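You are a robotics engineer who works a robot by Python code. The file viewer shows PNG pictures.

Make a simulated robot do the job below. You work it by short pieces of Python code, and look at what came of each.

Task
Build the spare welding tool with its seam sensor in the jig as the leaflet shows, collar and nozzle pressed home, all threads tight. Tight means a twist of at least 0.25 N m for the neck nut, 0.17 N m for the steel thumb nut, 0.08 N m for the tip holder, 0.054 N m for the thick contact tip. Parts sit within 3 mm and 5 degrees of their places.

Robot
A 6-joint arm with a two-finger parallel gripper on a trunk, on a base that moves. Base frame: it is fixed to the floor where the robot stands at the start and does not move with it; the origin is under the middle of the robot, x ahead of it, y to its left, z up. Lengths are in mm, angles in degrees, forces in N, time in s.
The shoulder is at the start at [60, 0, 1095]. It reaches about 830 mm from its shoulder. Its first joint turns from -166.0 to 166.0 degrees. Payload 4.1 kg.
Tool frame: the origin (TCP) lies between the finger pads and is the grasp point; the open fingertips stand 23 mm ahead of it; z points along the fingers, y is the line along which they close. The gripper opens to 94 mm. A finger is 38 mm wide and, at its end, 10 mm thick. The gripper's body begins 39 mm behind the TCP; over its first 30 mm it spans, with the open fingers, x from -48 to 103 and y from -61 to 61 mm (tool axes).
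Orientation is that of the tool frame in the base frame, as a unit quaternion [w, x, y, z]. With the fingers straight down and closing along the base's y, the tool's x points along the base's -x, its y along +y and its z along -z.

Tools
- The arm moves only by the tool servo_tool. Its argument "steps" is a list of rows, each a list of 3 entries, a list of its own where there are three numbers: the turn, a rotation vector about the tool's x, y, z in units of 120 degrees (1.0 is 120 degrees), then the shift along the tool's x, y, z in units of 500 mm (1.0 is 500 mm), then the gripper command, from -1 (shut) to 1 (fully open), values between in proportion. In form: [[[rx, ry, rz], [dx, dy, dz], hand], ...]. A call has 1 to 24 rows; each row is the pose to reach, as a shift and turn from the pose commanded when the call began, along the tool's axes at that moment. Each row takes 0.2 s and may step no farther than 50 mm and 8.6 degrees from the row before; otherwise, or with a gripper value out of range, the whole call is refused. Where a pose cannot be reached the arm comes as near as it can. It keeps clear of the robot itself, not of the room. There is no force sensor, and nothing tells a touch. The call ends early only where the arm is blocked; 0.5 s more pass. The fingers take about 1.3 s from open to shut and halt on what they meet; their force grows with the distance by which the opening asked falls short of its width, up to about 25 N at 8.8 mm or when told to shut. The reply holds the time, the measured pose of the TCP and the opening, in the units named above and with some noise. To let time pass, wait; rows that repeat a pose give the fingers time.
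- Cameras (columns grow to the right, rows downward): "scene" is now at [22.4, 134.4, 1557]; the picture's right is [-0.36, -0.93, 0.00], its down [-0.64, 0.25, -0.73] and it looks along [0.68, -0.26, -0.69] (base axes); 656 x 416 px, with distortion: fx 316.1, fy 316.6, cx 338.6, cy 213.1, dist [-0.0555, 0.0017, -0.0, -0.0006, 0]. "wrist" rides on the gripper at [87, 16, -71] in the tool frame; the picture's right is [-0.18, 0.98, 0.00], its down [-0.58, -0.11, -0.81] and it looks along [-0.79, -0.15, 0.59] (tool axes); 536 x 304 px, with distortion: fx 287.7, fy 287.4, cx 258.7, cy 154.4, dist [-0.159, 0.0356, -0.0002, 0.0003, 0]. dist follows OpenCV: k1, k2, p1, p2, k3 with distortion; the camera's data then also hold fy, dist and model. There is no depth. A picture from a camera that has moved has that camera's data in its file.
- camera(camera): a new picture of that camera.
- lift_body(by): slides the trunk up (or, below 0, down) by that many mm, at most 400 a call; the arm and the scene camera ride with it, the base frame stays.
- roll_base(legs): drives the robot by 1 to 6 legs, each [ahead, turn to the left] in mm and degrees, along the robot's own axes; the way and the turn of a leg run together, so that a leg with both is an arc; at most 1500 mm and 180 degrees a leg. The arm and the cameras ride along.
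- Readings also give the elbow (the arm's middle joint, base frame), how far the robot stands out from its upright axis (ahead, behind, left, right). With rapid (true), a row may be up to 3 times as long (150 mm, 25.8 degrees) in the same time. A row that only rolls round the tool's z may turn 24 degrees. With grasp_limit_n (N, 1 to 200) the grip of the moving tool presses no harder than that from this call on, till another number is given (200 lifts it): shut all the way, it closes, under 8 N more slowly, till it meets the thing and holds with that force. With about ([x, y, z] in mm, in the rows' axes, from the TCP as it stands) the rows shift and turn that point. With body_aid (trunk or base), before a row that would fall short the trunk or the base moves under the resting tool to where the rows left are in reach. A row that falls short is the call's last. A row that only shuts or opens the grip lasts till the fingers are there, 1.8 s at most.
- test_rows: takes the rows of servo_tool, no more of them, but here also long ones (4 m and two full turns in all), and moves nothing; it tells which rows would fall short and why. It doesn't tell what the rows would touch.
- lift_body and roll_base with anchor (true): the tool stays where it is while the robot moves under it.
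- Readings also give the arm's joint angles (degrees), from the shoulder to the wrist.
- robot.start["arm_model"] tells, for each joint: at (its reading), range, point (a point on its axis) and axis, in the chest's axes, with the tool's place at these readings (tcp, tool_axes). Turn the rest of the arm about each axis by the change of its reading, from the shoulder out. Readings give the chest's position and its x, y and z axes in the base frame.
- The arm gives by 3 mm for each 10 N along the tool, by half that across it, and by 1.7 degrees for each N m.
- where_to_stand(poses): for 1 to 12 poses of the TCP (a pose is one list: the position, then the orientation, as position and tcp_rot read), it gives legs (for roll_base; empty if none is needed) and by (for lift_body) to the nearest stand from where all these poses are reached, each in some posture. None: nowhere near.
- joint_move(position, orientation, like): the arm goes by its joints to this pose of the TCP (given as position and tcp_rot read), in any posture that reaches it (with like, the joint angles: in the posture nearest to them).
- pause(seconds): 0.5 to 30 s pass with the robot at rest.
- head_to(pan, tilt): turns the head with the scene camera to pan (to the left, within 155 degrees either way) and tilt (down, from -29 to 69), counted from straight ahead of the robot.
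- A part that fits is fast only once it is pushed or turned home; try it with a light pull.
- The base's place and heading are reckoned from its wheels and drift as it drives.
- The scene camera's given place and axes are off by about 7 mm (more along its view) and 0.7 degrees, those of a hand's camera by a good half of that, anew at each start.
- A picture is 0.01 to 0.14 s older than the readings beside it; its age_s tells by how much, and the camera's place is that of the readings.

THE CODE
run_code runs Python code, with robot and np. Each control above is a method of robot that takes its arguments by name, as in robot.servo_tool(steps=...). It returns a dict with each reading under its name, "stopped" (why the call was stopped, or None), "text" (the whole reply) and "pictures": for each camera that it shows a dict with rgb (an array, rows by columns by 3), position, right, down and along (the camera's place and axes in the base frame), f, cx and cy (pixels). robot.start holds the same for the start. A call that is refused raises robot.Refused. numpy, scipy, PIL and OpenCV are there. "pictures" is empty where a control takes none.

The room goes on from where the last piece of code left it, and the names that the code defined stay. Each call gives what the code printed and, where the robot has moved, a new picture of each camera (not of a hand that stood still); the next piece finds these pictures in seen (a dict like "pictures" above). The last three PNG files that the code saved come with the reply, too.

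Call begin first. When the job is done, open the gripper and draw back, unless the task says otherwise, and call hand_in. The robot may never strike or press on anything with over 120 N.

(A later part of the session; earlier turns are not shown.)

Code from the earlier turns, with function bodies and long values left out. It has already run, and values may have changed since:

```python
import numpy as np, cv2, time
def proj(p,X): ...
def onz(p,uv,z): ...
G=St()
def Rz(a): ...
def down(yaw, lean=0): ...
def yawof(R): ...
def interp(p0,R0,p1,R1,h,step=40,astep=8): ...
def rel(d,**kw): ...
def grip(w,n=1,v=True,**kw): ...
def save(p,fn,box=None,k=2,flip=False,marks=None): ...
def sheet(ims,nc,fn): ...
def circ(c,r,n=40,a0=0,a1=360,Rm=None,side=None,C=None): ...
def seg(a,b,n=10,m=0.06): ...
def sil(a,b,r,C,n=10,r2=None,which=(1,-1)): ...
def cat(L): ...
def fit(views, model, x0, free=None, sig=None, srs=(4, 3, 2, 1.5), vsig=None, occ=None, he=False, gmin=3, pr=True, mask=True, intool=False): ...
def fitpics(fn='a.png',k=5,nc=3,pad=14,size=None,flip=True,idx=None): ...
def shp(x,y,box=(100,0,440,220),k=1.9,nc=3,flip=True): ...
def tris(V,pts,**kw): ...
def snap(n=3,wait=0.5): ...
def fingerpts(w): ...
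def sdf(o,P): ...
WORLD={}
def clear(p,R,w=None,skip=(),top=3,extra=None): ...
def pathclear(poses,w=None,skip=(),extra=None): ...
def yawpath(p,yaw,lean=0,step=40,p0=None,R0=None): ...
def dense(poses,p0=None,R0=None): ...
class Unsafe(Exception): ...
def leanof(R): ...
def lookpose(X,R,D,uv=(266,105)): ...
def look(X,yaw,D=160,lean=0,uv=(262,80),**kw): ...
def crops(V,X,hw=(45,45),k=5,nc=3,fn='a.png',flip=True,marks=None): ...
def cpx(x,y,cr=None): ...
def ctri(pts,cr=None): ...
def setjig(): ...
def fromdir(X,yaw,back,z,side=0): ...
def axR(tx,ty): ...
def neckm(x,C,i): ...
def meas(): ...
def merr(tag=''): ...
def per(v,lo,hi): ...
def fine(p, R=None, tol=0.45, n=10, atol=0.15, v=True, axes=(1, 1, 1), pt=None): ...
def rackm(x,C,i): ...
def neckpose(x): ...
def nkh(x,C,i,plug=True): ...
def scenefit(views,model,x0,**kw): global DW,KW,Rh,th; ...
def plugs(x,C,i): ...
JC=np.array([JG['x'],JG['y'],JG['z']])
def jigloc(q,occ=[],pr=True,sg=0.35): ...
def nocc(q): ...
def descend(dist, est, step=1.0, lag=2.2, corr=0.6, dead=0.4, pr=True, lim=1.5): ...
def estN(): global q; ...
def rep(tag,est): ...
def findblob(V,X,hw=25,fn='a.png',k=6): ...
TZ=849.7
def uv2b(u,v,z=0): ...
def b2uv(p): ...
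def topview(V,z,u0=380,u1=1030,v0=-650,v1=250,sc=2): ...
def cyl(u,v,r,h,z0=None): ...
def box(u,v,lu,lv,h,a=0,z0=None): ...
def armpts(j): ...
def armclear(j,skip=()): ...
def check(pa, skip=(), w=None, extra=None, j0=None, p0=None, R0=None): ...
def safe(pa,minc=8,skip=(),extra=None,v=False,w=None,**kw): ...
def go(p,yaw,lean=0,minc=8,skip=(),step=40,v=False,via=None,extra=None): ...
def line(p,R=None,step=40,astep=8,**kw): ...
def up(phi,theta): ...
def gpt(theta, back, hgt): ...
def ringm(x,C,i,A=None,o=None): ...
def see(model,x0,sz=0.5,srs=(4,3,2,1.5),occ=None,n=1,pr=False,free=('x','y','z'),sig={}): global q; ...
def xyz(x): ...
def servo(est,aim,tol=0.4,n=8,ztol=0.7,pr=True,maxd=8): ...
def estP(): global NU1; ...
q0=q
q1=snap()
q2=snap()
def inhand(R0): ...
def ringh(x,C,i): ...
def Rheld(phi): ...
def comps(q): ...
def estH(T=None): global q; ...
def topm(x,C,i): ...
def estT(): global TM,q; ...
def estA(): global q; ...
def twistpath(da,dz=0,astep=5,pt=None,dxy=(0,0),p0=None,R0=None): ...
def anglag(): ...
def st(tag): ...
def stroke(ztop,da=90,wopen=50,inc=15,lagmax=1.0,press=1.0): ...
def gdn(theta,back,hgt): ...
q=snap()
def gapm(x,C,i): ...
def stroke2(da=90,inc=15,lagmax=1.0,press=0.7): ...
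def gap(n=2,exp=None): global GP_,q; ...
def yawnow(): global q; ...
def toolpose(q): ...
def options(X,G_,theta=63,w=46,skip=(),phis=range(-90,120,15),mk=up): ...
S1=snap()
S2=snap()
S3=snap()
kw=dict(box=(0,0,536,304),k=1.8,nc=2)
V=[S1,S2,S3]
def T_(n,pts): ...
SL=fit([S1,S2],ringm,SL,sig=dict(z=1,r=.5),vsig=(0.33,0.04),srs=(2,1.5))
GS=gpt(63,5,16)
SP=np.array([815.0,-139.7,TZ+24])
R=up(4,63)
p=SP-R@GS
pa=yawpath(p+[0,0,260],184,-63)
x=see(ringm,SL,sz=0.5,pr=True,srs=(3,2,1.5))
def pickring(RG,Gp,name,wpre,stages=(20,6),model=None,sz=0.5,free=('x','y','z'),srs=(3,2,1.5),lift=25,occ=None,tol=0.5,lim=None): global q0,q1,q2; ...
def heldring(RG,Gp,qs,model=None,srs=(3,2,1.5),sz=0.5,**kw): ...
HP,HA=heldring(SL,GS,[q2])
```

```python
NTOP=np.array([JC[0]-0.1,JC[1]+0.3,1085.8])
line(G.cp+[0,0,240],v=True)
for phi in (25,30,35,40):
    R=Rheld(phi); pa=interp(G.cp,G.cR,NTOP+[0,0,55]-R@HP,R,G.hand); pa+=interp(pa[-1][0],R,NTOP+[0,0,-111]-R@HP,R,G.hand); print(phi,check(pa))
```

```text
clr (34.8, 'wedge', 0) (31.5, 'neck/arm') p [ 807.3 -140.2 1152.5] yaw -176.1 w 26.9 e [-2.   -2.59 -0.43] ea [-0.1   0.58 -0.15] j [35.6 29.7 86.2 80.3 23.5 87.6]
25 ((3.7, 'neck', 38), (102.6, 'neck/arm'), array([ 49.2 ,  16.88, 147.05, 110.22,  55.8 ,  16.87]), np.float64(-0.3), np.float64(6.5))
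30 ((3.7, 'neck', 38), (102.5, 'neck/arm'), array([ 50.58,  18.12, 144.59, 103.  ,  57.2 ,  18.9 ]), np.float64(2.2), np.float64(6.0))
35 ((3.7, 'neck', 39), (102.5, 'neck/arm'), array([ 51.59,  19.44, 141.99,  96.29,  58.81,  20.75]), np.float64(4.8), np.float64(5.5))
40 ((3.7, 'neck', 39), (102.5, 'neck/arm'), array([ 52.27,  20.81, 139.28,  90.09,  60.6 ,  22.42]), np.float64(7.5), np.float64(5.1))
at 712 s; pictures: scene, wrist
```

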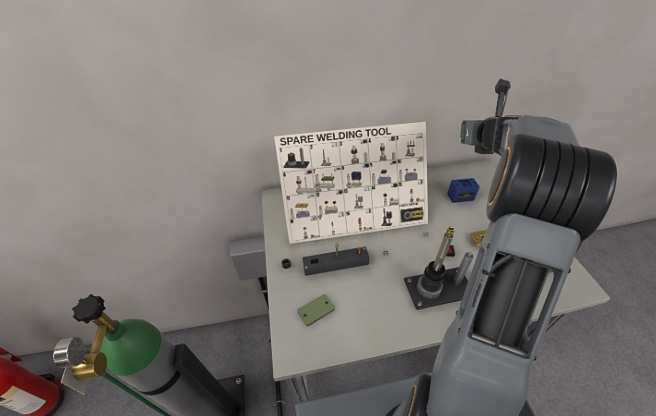

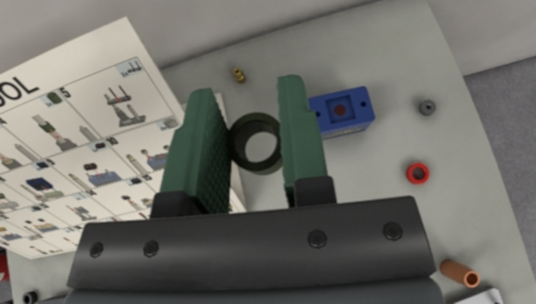

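```python
R=Rheld(31); print(clear(NTOP+[0,0,-111]-R@HP,R,40,skip=('neck',)))
line(NTOP+[0,0,55]-R@HP,R,v=True); servo(estH,[0,0,55],tol=1,ztol=2,pr=False); line(G.cp-[0,0,26],step=8,minc=3)
servo(estH,[0,0,28],tol=0.45,ztol=1)
def overlay(fn='a.png',box=(220,105,300,185),k=10,ri=9.6,hh=24):
    c=q['P']+q['Rt']@HP; sheet([save(q,None,box,k=k,marks=proj(q,np.r_[circ(NTOP,5.5,24)[0],circ(NTOP,3.6,12)[0],circ(c,ri,40)[0],circ(c-[0,0,hh],ri,40)[0]])),save(q,None,box,k=k)],2,fn)
q=snap(); overlay('b.png')
line(G.cp-[0,0,22],step=3,minc=3); servo(estH,[0,0,6],tol=0.4,ztol=1); q=snap(); overlay()
```

```text
[(7.8, 'nnut'), (21.1, 'brass'), (24.5, 'post')]
clr (36.9, 'neck', 30) (119.5, 'neck/arm') p [ 527.6  -45.1 1148.3] yaw -149.1 w 26.9 e [-3.66 -3.81 -3.92] ea [-0.02  0.33 -0.08] j [ 51.7 -10.3 138.1  78.   57.9  60.8]
  servo [1.28 1.3  2.61]
  servo [ 0.64 -0.91  1.16]
  servo [-0.48 -0.17 -1.5 ]
  servo [-0.31 -0.48  0.82]
  servo [0.53 1.35 0.6 ]
  servo [-1.05 -0.18 -0.76]
  servo [ 0.39 -0.16  1.01]
  servo [ 0.45 -0.18 -0.18]
  servo [ 0.22 -0.13 -0.9 ]
Traceback (most recent call last):
  File "code80", line 8, in <module>
    line(G.cp-[0,0,22],step=3,minc=3); servo(estH,[0,0,6],tol=0.4,ztol=1); q=snap(); overlay()
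    ~~~~^^^^^^^^^^^^^^^^^^^^^^^^^^^^^
Unsafe: ((1.9, 'neck', 4), (130.7, 'neck/arm'), array([ 50.54,  -4.65, 141.53,  84.73,  55.9 ,  49.95]), np.float64(5.5), np.float64(1.4))
at 727 s; pictures: scene, wrist, b.png
```

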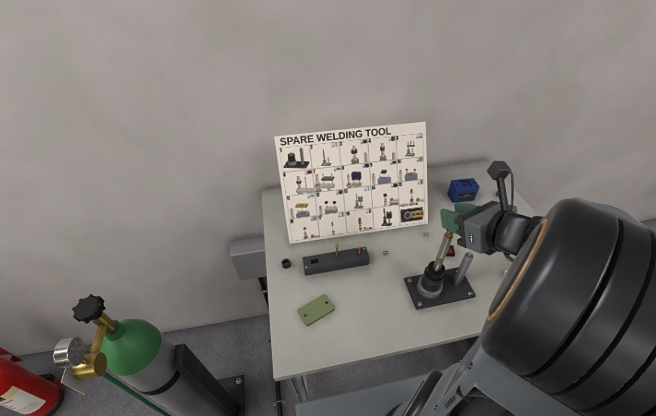

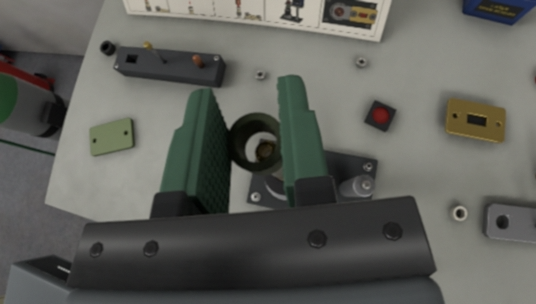

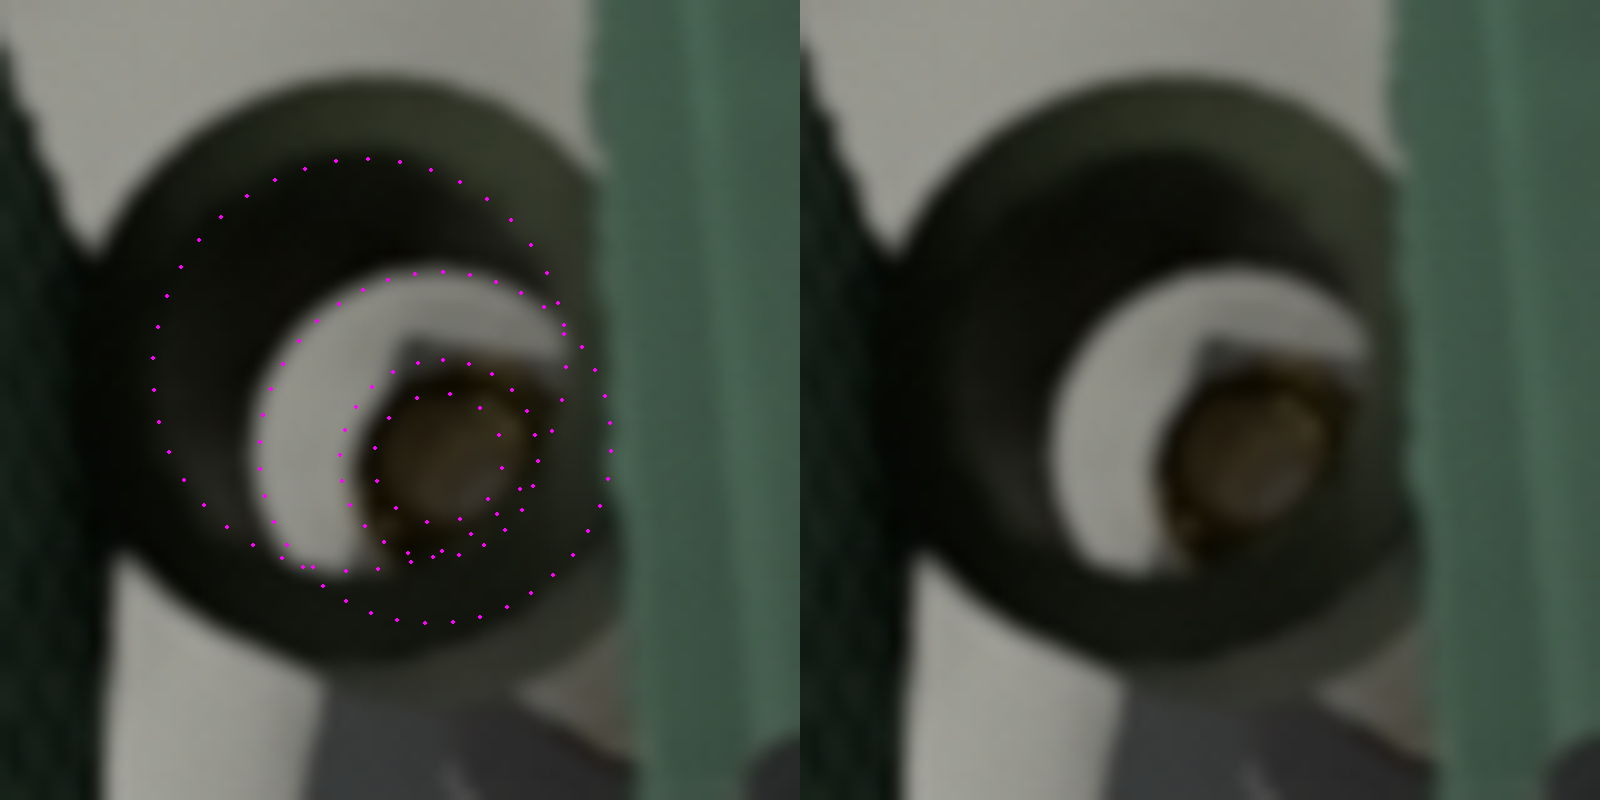

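```python
NT1=NTOP+0.55*q['Rt'][:,1]
def estH1():
    global q
    q=snap(1,wait=0); return q['P']+q['Rt']@HP-NT1
ok=descend(21,estH1,step=3,pr=False); e=servo(estH1,[0,0,5.5],tol=0.4,ztol=1,pr=False); print(e); q=snap(); overlay()
ok=descend(12,estH1,step=1.5,lag=2.2); q=snap(); overlay('b.png')
```

```text
[-0.13  0.64  0.25]
  e [-0.19 -0.55  2.84] lag -1.41 cmd [ 0.   -0.38 -1.5 ] w 26.9
  e [ 0.16 -0.5   2.37] lag -0.38 cmd [ 0.   -0.05 -3.  ] w 26.9
  e [-0.23  0.15  0.29] lag -0.96 cmd [ 0.    0.26 -4.5 ] w 26.9
  e [-0.13  0.32 -0.7 ] lag -0.45 cmd [ 0.    0.26 -6.  ] w 26.9
  e [-0.37 -0.19 -1.87] lag -0.12 cmd [ 0.    0.26 -7.5 ] w 26.9
  e [-0.94 -0.17 -4.02] lag -0.77 cmd [ 0.    0.26 -9.  ] w 26.9
  e [-0.44  0.49 -5.79] lag -1.04 cmd [  0.56   0.26 -10.5 ] w 26.9
  e [-0.08  0.26 -7.82] lag -1.57 cmd [  0.83  -0.04 -12.  ] w 26.9
at 739 s; pictures: scene, wrist, a.png, b.png
```

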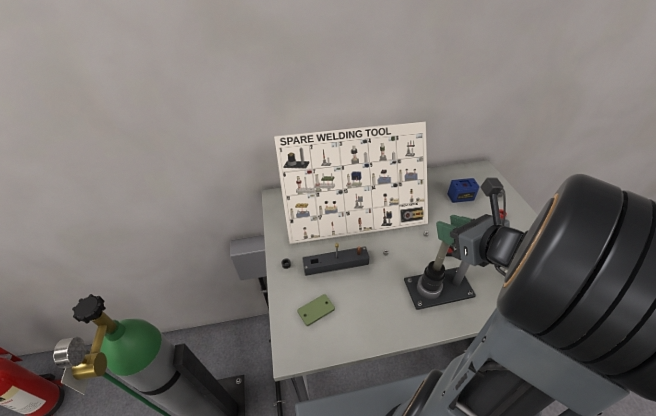

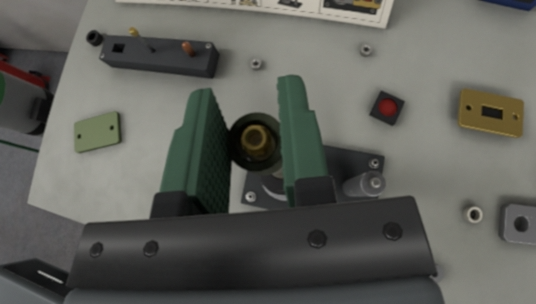

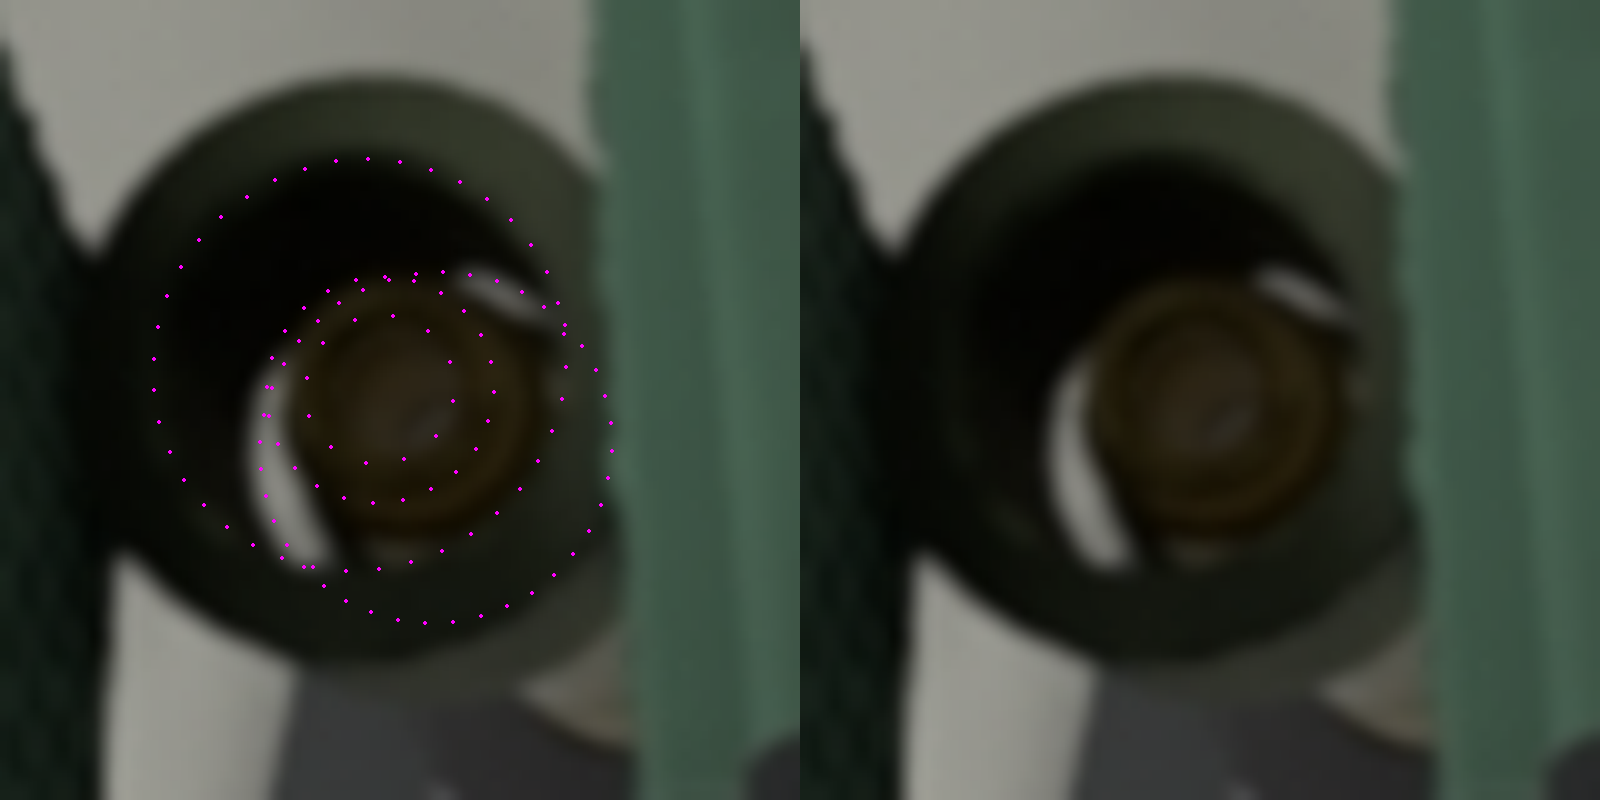

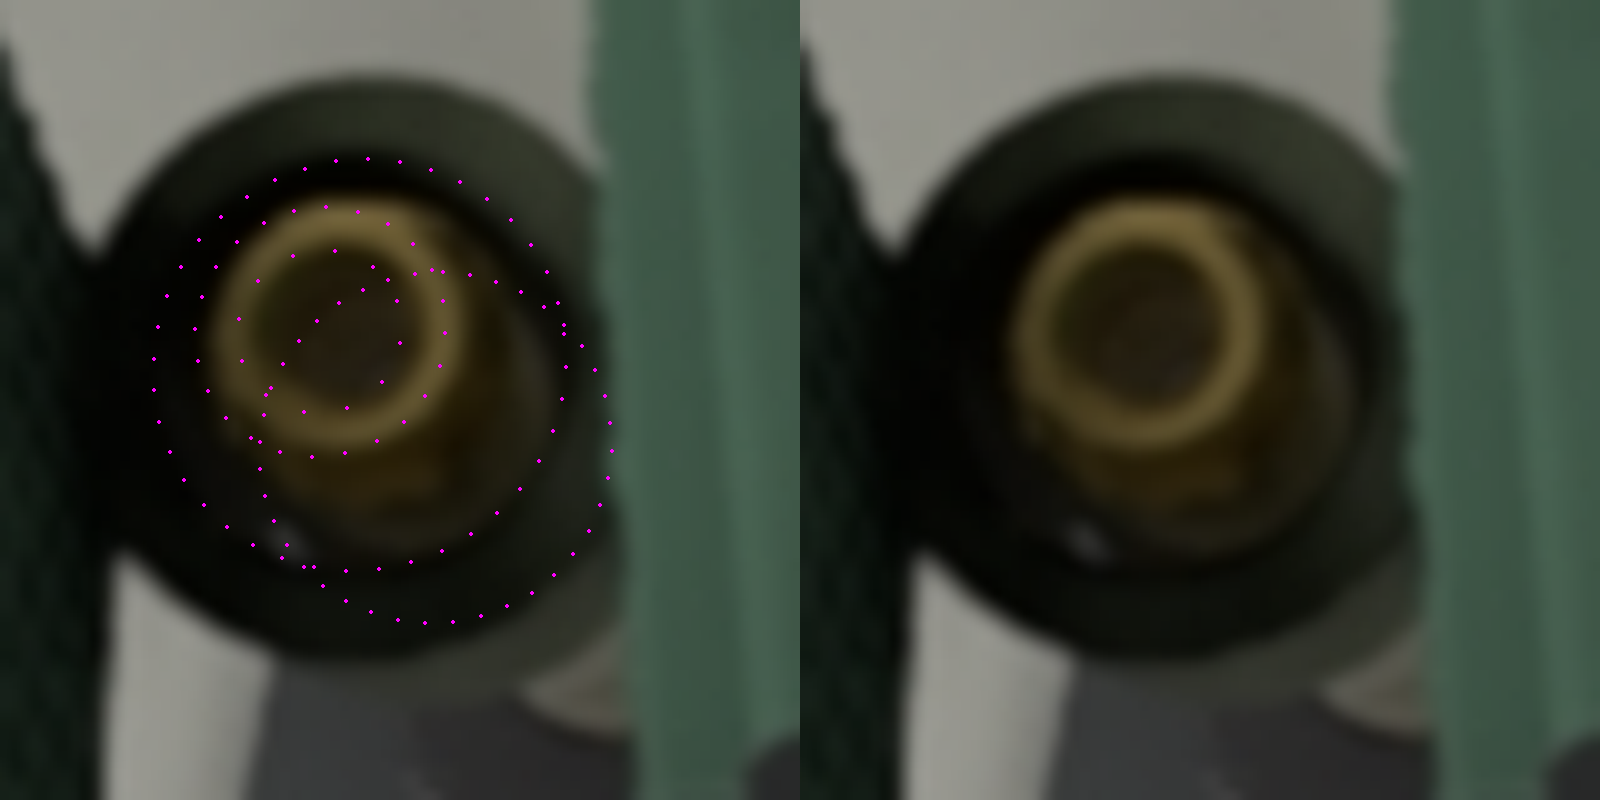

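```python
NT1=NTOP+0.75*q['Rt'][:,1]; AX=NT1*[1,1,0]
ok=descend(95,estA,step=5,lag=3.5,lim=2.5,pr=False); print(ok,estA())
if ok: ok=descend(14,estA,step=1.5,lag=2.2)
```

```text
True [  0.37   0.   984.22]
  e [  0.34  -0.02 983.15] lag 0.33 cmd [ 0.   0.  -1.4] w 26.7
  e [  0.84  -0.14 982.58] lag 1.16 cmd [ 0.   0.  -2.8] w 26.7
  e [  0.46   0.01 980.42] lag 0.40 cmd [-0.51  0.   -4.2 ] w 26.7
  e [  0.28   0.31 978.53] lag -0.09 cmd [-0.78  0.   -5.6 ] w 26.7
  e [  0.4   -0.   978.04] lag 0.82 cmd [-0.78  0.   -7.  ] w 26.7
  e [ -0.53   0.74 975.67] lag -0.16 cmd [-1.03  0.   -8.4 ] w 26.7
  e [ -0.28   0.22 974.5 ] lag 0.08 cmd [-0.71 -0.45 -9.8 ] w 26.7
  e [ -0.45   0.78 974.33] lag 1.31 cmd [ -0.71  -0.45 -11.2 ] w 26.7
  e [ -0.23   0.7  973.97] lag 2.35 cmd [ -0.44  -0.91 -12.6 ] w 26.7
  lagging: stop
at 754 s; pictures: scene, wrist
```

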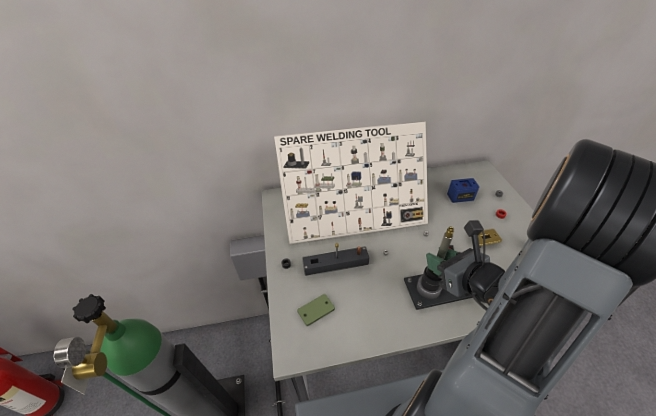

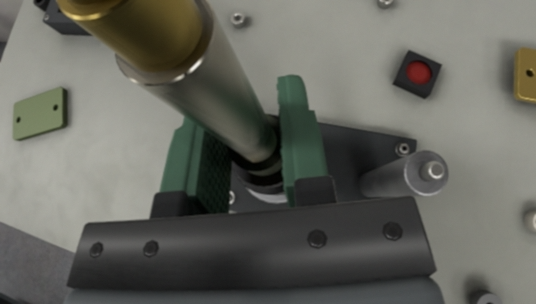

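```python
rel([0,0,2],v=False); grip(44,v=False); rel([0,0,15],step=8,v=False)
WORLD['sleeve']=('c',JC[0],JC[1],14,950,974.5)
line(G.cp+[0,0,160],minc=4,step=25,v=True)
go(uv2b(500,-330,1160),-175,0,v=True); grip(94,v=False)
BC=uv2b(512,-500,TZ+40); BV=[]
for yaw,p in [(-167,uv2b(512,-500,1000)),(-77,uv2b(512,-470,985)),(13,uv2b(490,-500,990)),(75,uv2b(500,-530,1000))]:
    try: go(p,yaw,0,via=1000 if len(BV) else None,v=True); BV.append(snap())
    except Unsafe as e: print(e)
sheet([save(q,None,(90,0,450,215),k=2.6,flip=True) for q in BV],2,'a.png')
```

```text
clr (12.0, 'neck', 0) (101.6, 'neck/arm') p [ 533.2  -39.8 1160.1] yaw -149.2 w 43.5 e [ 0.21  0.47 -1.3 ] ea [-0.03  0.22 -0.25] j [ 50.4 -11.1 136.6  77.2  57.3  63.7]
clr (43.6, 'neck', 3) (176.0, 'neck/arm') p [ 564.6 -207.3 1159.8] yaw -175.3 w 43.5 e [ 1.63 -2.45 -0.2 ] ea [ 0.11  0.12 -0.3 ] j [ 46.4  16.   88.5  -0.1  75.6 142.1]
clr (27.3, 'studs', 23) (170.7, 'neck/arm') p [ 613.  -372.2  999. ] yaw -167.3 w 94.1 e [-1.13 -4.79 -1.  ] ea [ 0.07  0.35 -0.26] j [ 57.1  52.3  57.5  -0.2  70.5 123.3]
clr (27.3, 'studs', 0) (161.1, 'studs/arm') p [ 605.5 -338.   983.4] yaw -77.2 w 94.1 e [-1.66  0.23 -1.6 ] ea [-0.27  0.21 -0.18] j [55.2 46.8 70.4 -0.3 62.8 35.3]
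clr (17.3, 'studs', 26) (165.9, 'studs/arm') p [ 590.5 -373.4  988.8] yaw 12.9 w 94.1 e [-2.23 -0.88 -1.2 ] ea [ 0.07  0.35 -0.14] j [ 58.7  49.6  64.5  -0.2  66.3 -58.3]
clr (27.3, 'studs', 0) (163.2, 'neck/arm') p [ 608.4 -401.8  997.4] yaw 75.1 w 94.1 e [-1.02 -2.42 -2.6 ] ea [0.06 0.48 0.14] j [  59.4   57.    49.3   -0.3   74.  -121.2]
at 774 s; pictures: scene, wrist, a.png
```

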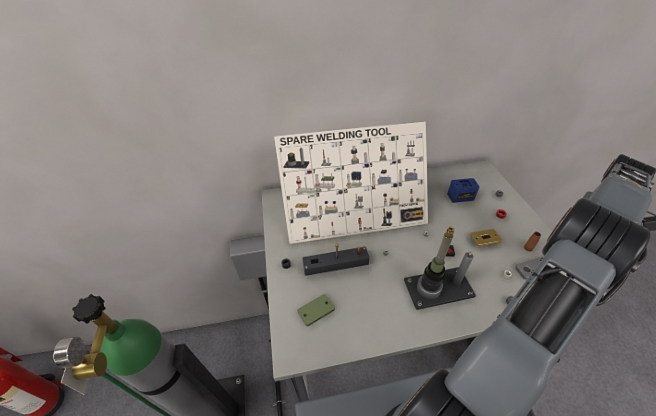

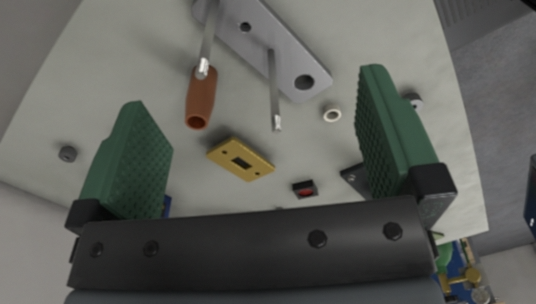

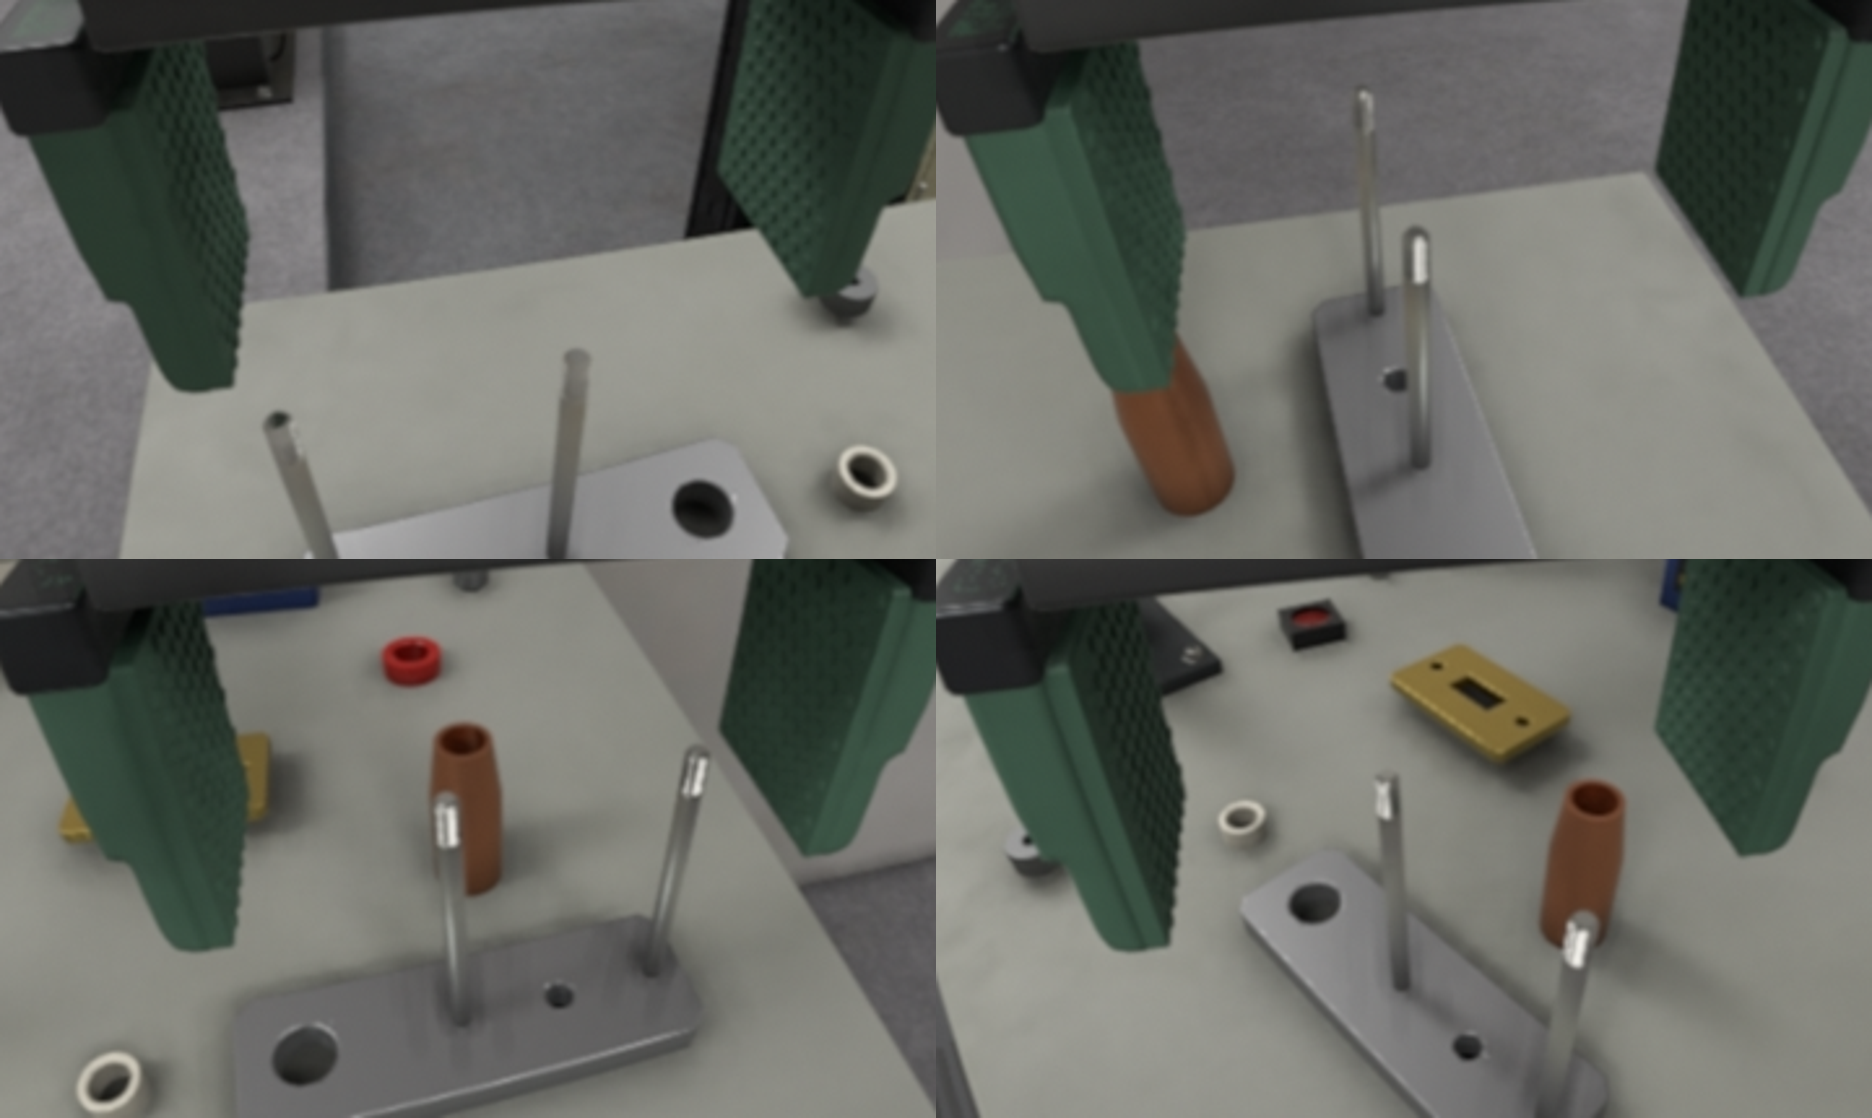

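```python
kw=dict(box=(90,0,450,215),k=2.6,nc=2); V=BV
a=T_('big',[(702,508),(304,1053),(1314,903)]); b=T_('small',[(1396,378),(558,995),(1467,1046)])
c=T_('stud1 top',[(576,356),(1416,237),(446,803),(1386,779)]); d=T_('stud2 top',[(278,420),(1363,93),(698,754),(1583,923)])
T_('stud1 base',[(1421,462),(460,1017),(1401,985)]); T_('stud2 base',[(1376,311),(651,968)])
T_('nozzle top',[(462,739),(1595,798)]); T_('diff',[(866,471),(109,1079),(1242,818)])
print(np.linalg.norm((b-a)[:2]),np.linalg.norm((c-a)[:2]),np.linalg.norm((d-a)[:2]),np.degrees(np.arctan2(*(d-a)[[1,0]])))
def brm(x,C,i,A=None,o=None):
    A=(np.eye(3) if A is None else A)@Rz(x['a']); o=xyz(x) if o is None else o; P=lambda u,v,w:o+A@[u,v,w]
    L=[circ(o,x['ri'],30,Rm=A),circ(P(x['d'],0,0),x['rs'],14,Rm=A)]
    for s_ in (x['s1'],x['s2']): L.append(sil(P(s_,0,x['hs']-14),P(s_,0,6),x['rst'],C,22))
    Cl=A.T@(C-o)
    for sg in (1,-1):
        z=-x['h'] if sg*Cl[1]>x['W']/2 else 0; L.append(seg(P(x['u0']+8,sg*x['W']/2,z),P(x['u1']-8,sg*x['W']/2,z),24))
    z=-x['h'] if Cl[0]<x['u0'] else 0; L.append(seg(P(x['u0'],-x['W']/2+7,z),P(x['u0'],x['W']/2-7,z),8))
    z=-x['h'] if Cl[0]>x['u1'] else 0; L.append(seg(P(x['u1'],-x['W']/2+7,z),P(x['u1'],x['W']/2-7,z),8))
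    return cat(L)
BR=dict(x=a[0],y=a[1],z=a[2],a=np.degrees(np.arctan2(*(d-a)[[1,0]])),ri=9.8,d=76,rs=4.6,s1=46,s2=106,hs=82,rst=3,h=12,W=44,u0=-20,u1=116)
BR=fit(BV,brm,BR,free=[k for k in BR if k!='hs'],vsig=(0.33,0.04),srs=(4,3,2,1.5)); fitpics(k=3.5,nc=2,pad=10)
```

```text
big [ 598.68 -315.41  862.44] uv [ 509.05 -445.83  862.44] [0.19, 0.36, 0.36]
small [ 621.45 -387.68  862.59] uv [ 514.42 -521.42  862.59] [0.55, 0.28, 0.29]
stud1 top [ 612.35 -359.18  949.91] uv [ 512.18 -491.59  949.91] [0.46, 0.53, 0.01, 0.16]
stud2 top [ 630.04 -416.35  949.9 ] uv [ 516.11 -551.29  949.9 ] [0.28, 0.39, 0.19, 0.09]
stud1 base [ 612.76 -358.91  862.12] uv [ 512.65 -491.41  862.12] [0.03, 0.38, 0.41]
stud2 base [ 631.11 -416.6   862.08] uv [ 517.09 -551.78  862.08] [0.32, 0.32]
nozzle top [ 681.18 -356.42  912.41] uv [ 579.77 -504.89  912.41] [0.06, 0.06]
diff [ 586.49 -259.79  860.44] uv [ 510.12 -388.9   860.44] [0.22, 0.42, 0.23]
75.78025770403457 45.86337587648829 105.70201621497581 -72.74145970564885
x=598.77(0.19) y=-315.18(0.23) z=861.76(0.37) a=-72.59(0.06) ri=9.11(0.06) d=75.98(0.20) rs=4.03(0.08) s1=46.31(0.13) s2=106.02(0.19) rst=2.92(0.03) h=12.22(0.36) W=43.29(0.16) u0=-19.64(0.18) u1=116.40(0.32) | n 607 med 0.11
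view corr [[-0.05 -0.07  0.09  0.    0.   -0.  ]
 [-0.11  0.03 -0.1   0.   -0.    0.01]
 [ 0.    0.11  0.15  0.   -0.01 -0.  ]
 [ 0.15 -0.07 -0.15 -0.01 -0.01  0.  ]]
at 774 s; pictures: a.png
```

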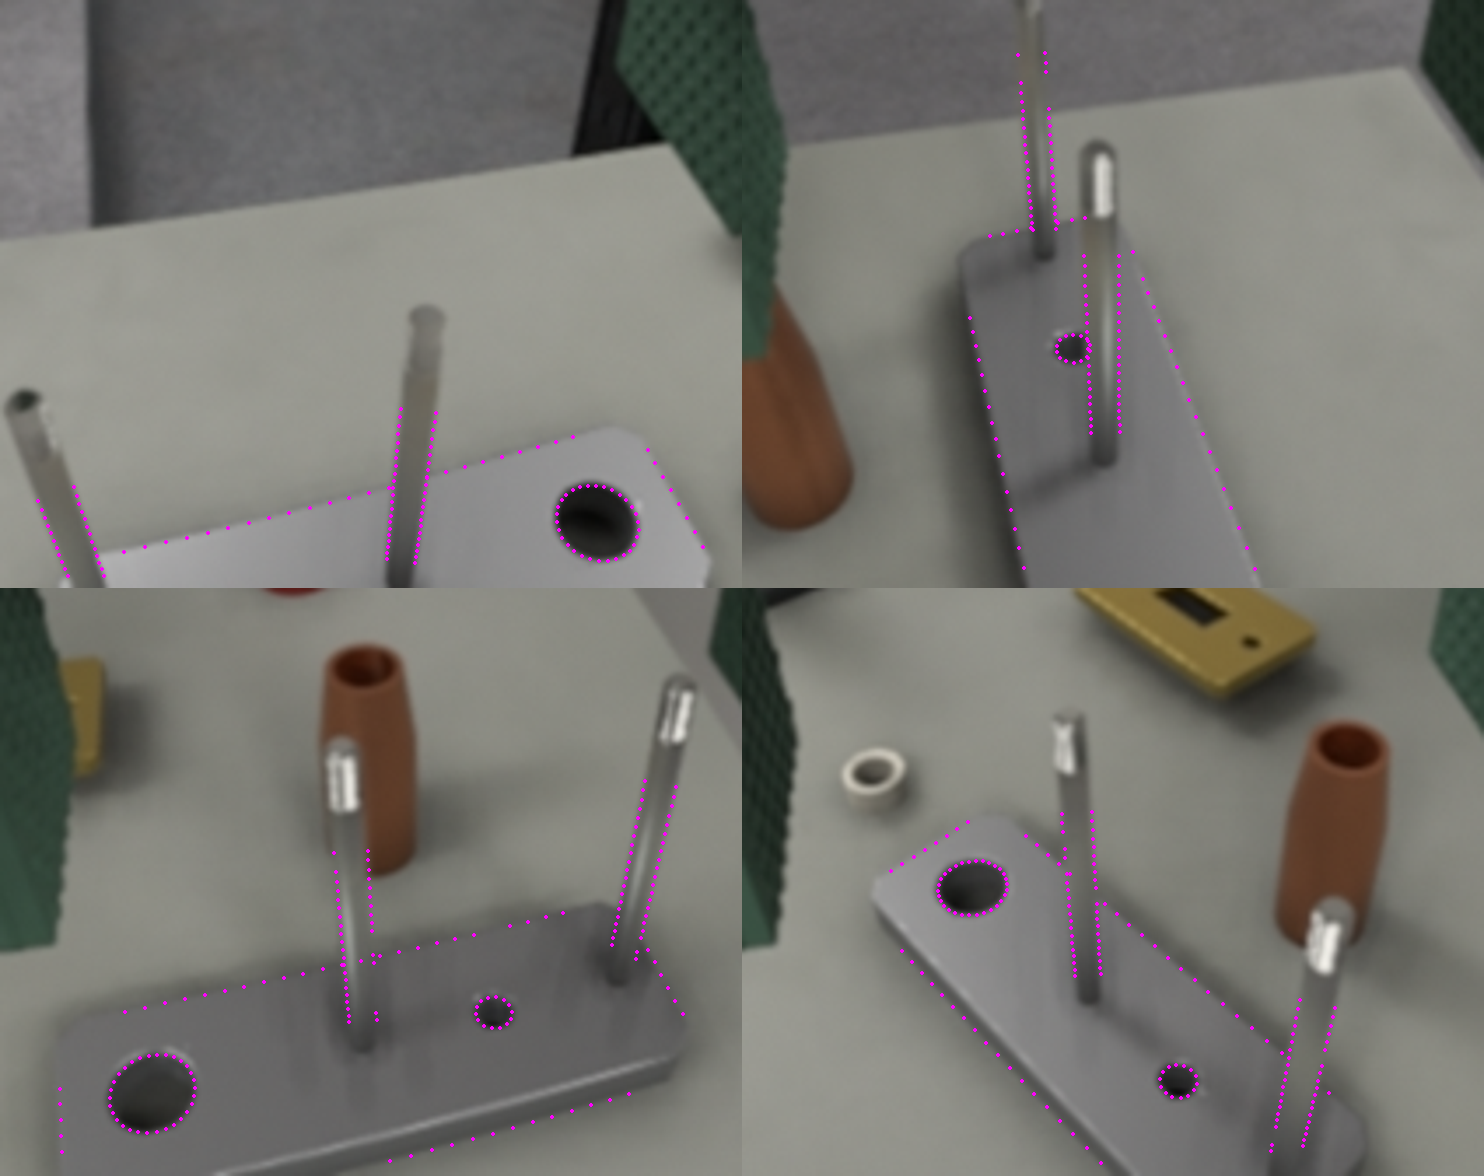

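```python
BR['hs']=88; QB=Rz(BR['a']); BO=xyz(BR)
s1=BO+QB@[46.15,0,0]; s2=BO+QB@[106.1,0,0]
del WORLD['studs']; WORLD.update(st1=('c',s1[0],s1[1],3,860,950),st2=('c',s2[0],s2[1],3,860,950),bracket=('b',BO+QB@[48,0,-6],QB,np.array([68,22,6.])),nozzle=cyl(579.3,-504.6,13,63),diff=cyl(510,-389,10,11))
yb=BR['a']+90; Rb=down(yb); GB=np.array([0,76.1,70.])   # big hole's top centre in tool axes
grip(84,v=False); go(BO-Rb@GB+[0,0,60],yb,0,v=True)
def estB(n=1):
    global BR1
    BR1=see(brm,BR,sz=0.3,free=('x','y','z','a'),sig=dict(x=.6,y=.6,a=.3),srs=(3,2,1.5),n=n); return q['P']+q['Rt']@GB-xyz(BR1)
servo(estB,[0,0,60],tol=0.8,ztol=2); line(G.cp-[0,0,58],step=10,minc=3,v=True); servo(estB,[0,0,0],tol=0.45,ztol=1); print(BR1['a']+90-yawof(q['Rt']),xyz(BR1)-BO); fitpics(k=5); q0=q
```

```text
clr (20.9, 'st1', 15) (156.5, 'neck/arm') p [ 622.8 -389.   990.5] yaw 17.0 w 84.1 e [ 1.26 -1.21 -1.26] ea [ 0.42  0.3  -0.39] j [ 57.8  57.7  49.3   0.   73.4 -61.7]
  servo [-1.31 -1.77 -1.  ]
  servo [ 0.66  0.21 -1.08]
clr (7.9, 'st2', 1) (110.8, 'st1/arm') p [ 621.  -387.5  931.9] yaw 17.1 w 84.1 e [-1.71 -1.3  -1.86] ea [ 0.44  0.18 -0.27] j [ 57.7  61.8  51.9   0.1  66.7 -61.8]
  servo [-0.47 -0.48 -0.22]
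  servo [ 0.55 -0.48 -0.31]
  servo [ 0.56  0.49 -0.39]
  servo [-0.47  0.23 -0.54]
  servo [-0.52  1.19  0.46]
  servo [0.53 0.09 0.2 ]
  servo [-0.53 -0.04  0.2 ]
  servo [-0.57 -0.02  0.24]
  servo [ 0.51 -0.01  0.01]
0.07834098263179712 [0.29 0.73 0.3 ]
at 788 s; pictures: scene, wrist, a.png
```

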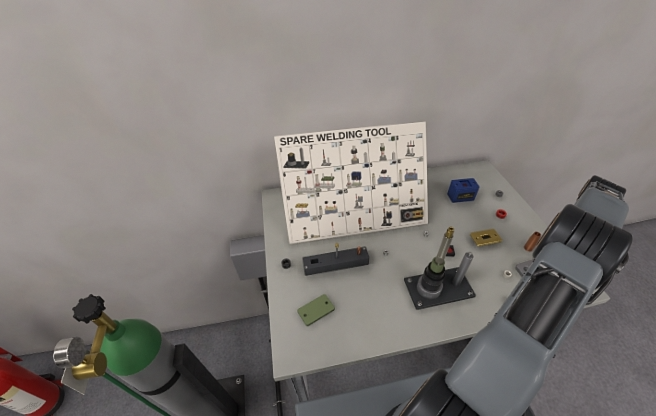

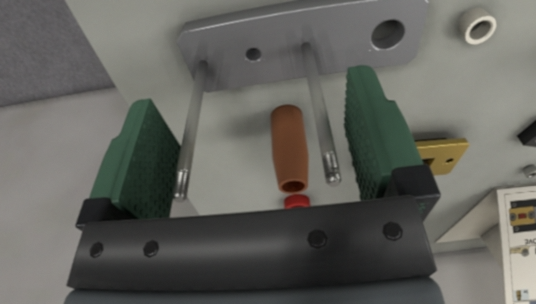

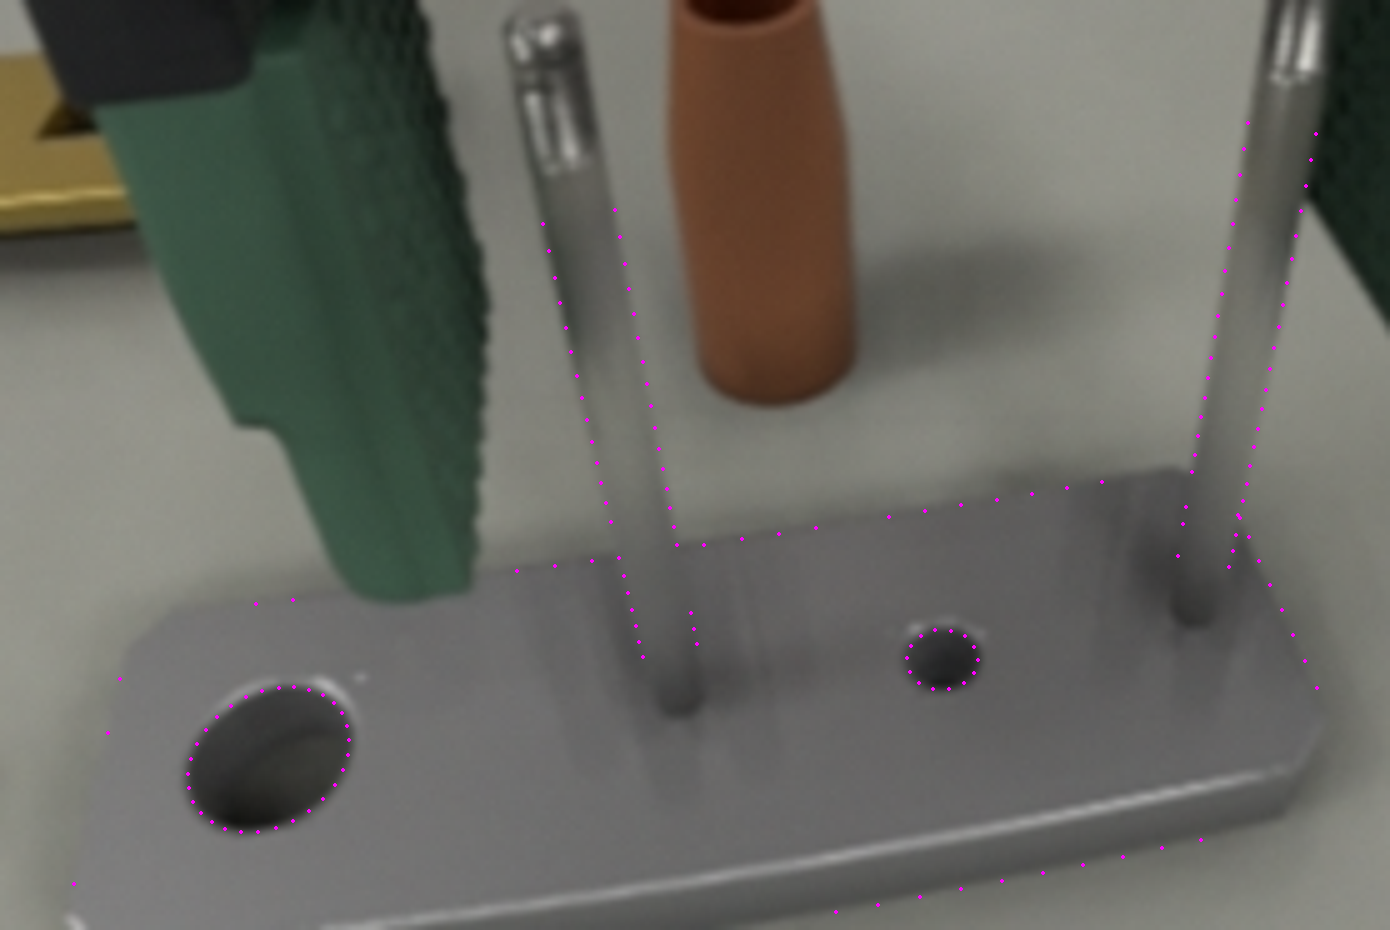

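```python
grip(70,v=False); grip(0); q1=snap(); G.AH=q1['Rt'].T
rel([0,0,30],step=5); q2=snap()
def brh(x,C,i): return brm(x,C,i,A=G.AH@axR(x['tx'],x['ty']),o=GB+G.AH@xyz(x))
x0=dict(BR); x0.update(x=0,y=0,z=0,tx=0,ty=0)
for qq in (q1,q2): BH=fit([qq],brh,x0,free=['x','y','z','a','tx','ty'],sig=dict(z=0.5,tx=.5,ty=.5),intool=True,srs=(3,2,1.5))
fitpics(k=5); sheet([save(qq,None,(160,0,440,210),k=3.3) for qq in (q1,q2)],2,'b.png')
```

```text
grip p [ 622.9 -388.1  932. ] yaw 17.1 w 65.6 e [-0.65 -1.25 -1.76] ea [ 0.17  0.37 -0.27] j [ 57.6  61.8  51.8  -0.1  66.7 -61.5]
 p [ 623.4 -387.6  962.6] yaw 17.1 w 65.6 e [-0.15 -0.75 -1.16] ea [ 0.06  0.36 -0.27] j [ 57.6  59.5  50.8  -0.2  69.9 -61.5]
x=-0.54(0.16) y=-0.36(0.09) z=-0.40(0.21) a=-72.75(0.10) tx=-0.21(0.20) ty=0.10(0.12) | n 148 med 0.21
x=-0.99(0.16) y=-0.39(0.09) z=-0.19(0.18) a=-72.54(0.11) tx=-0.16(0.21) ty=-0.04(0.11) | n 153 med 0.18
at 792 s; pictures: scene, wrist, a.png, b.png
```

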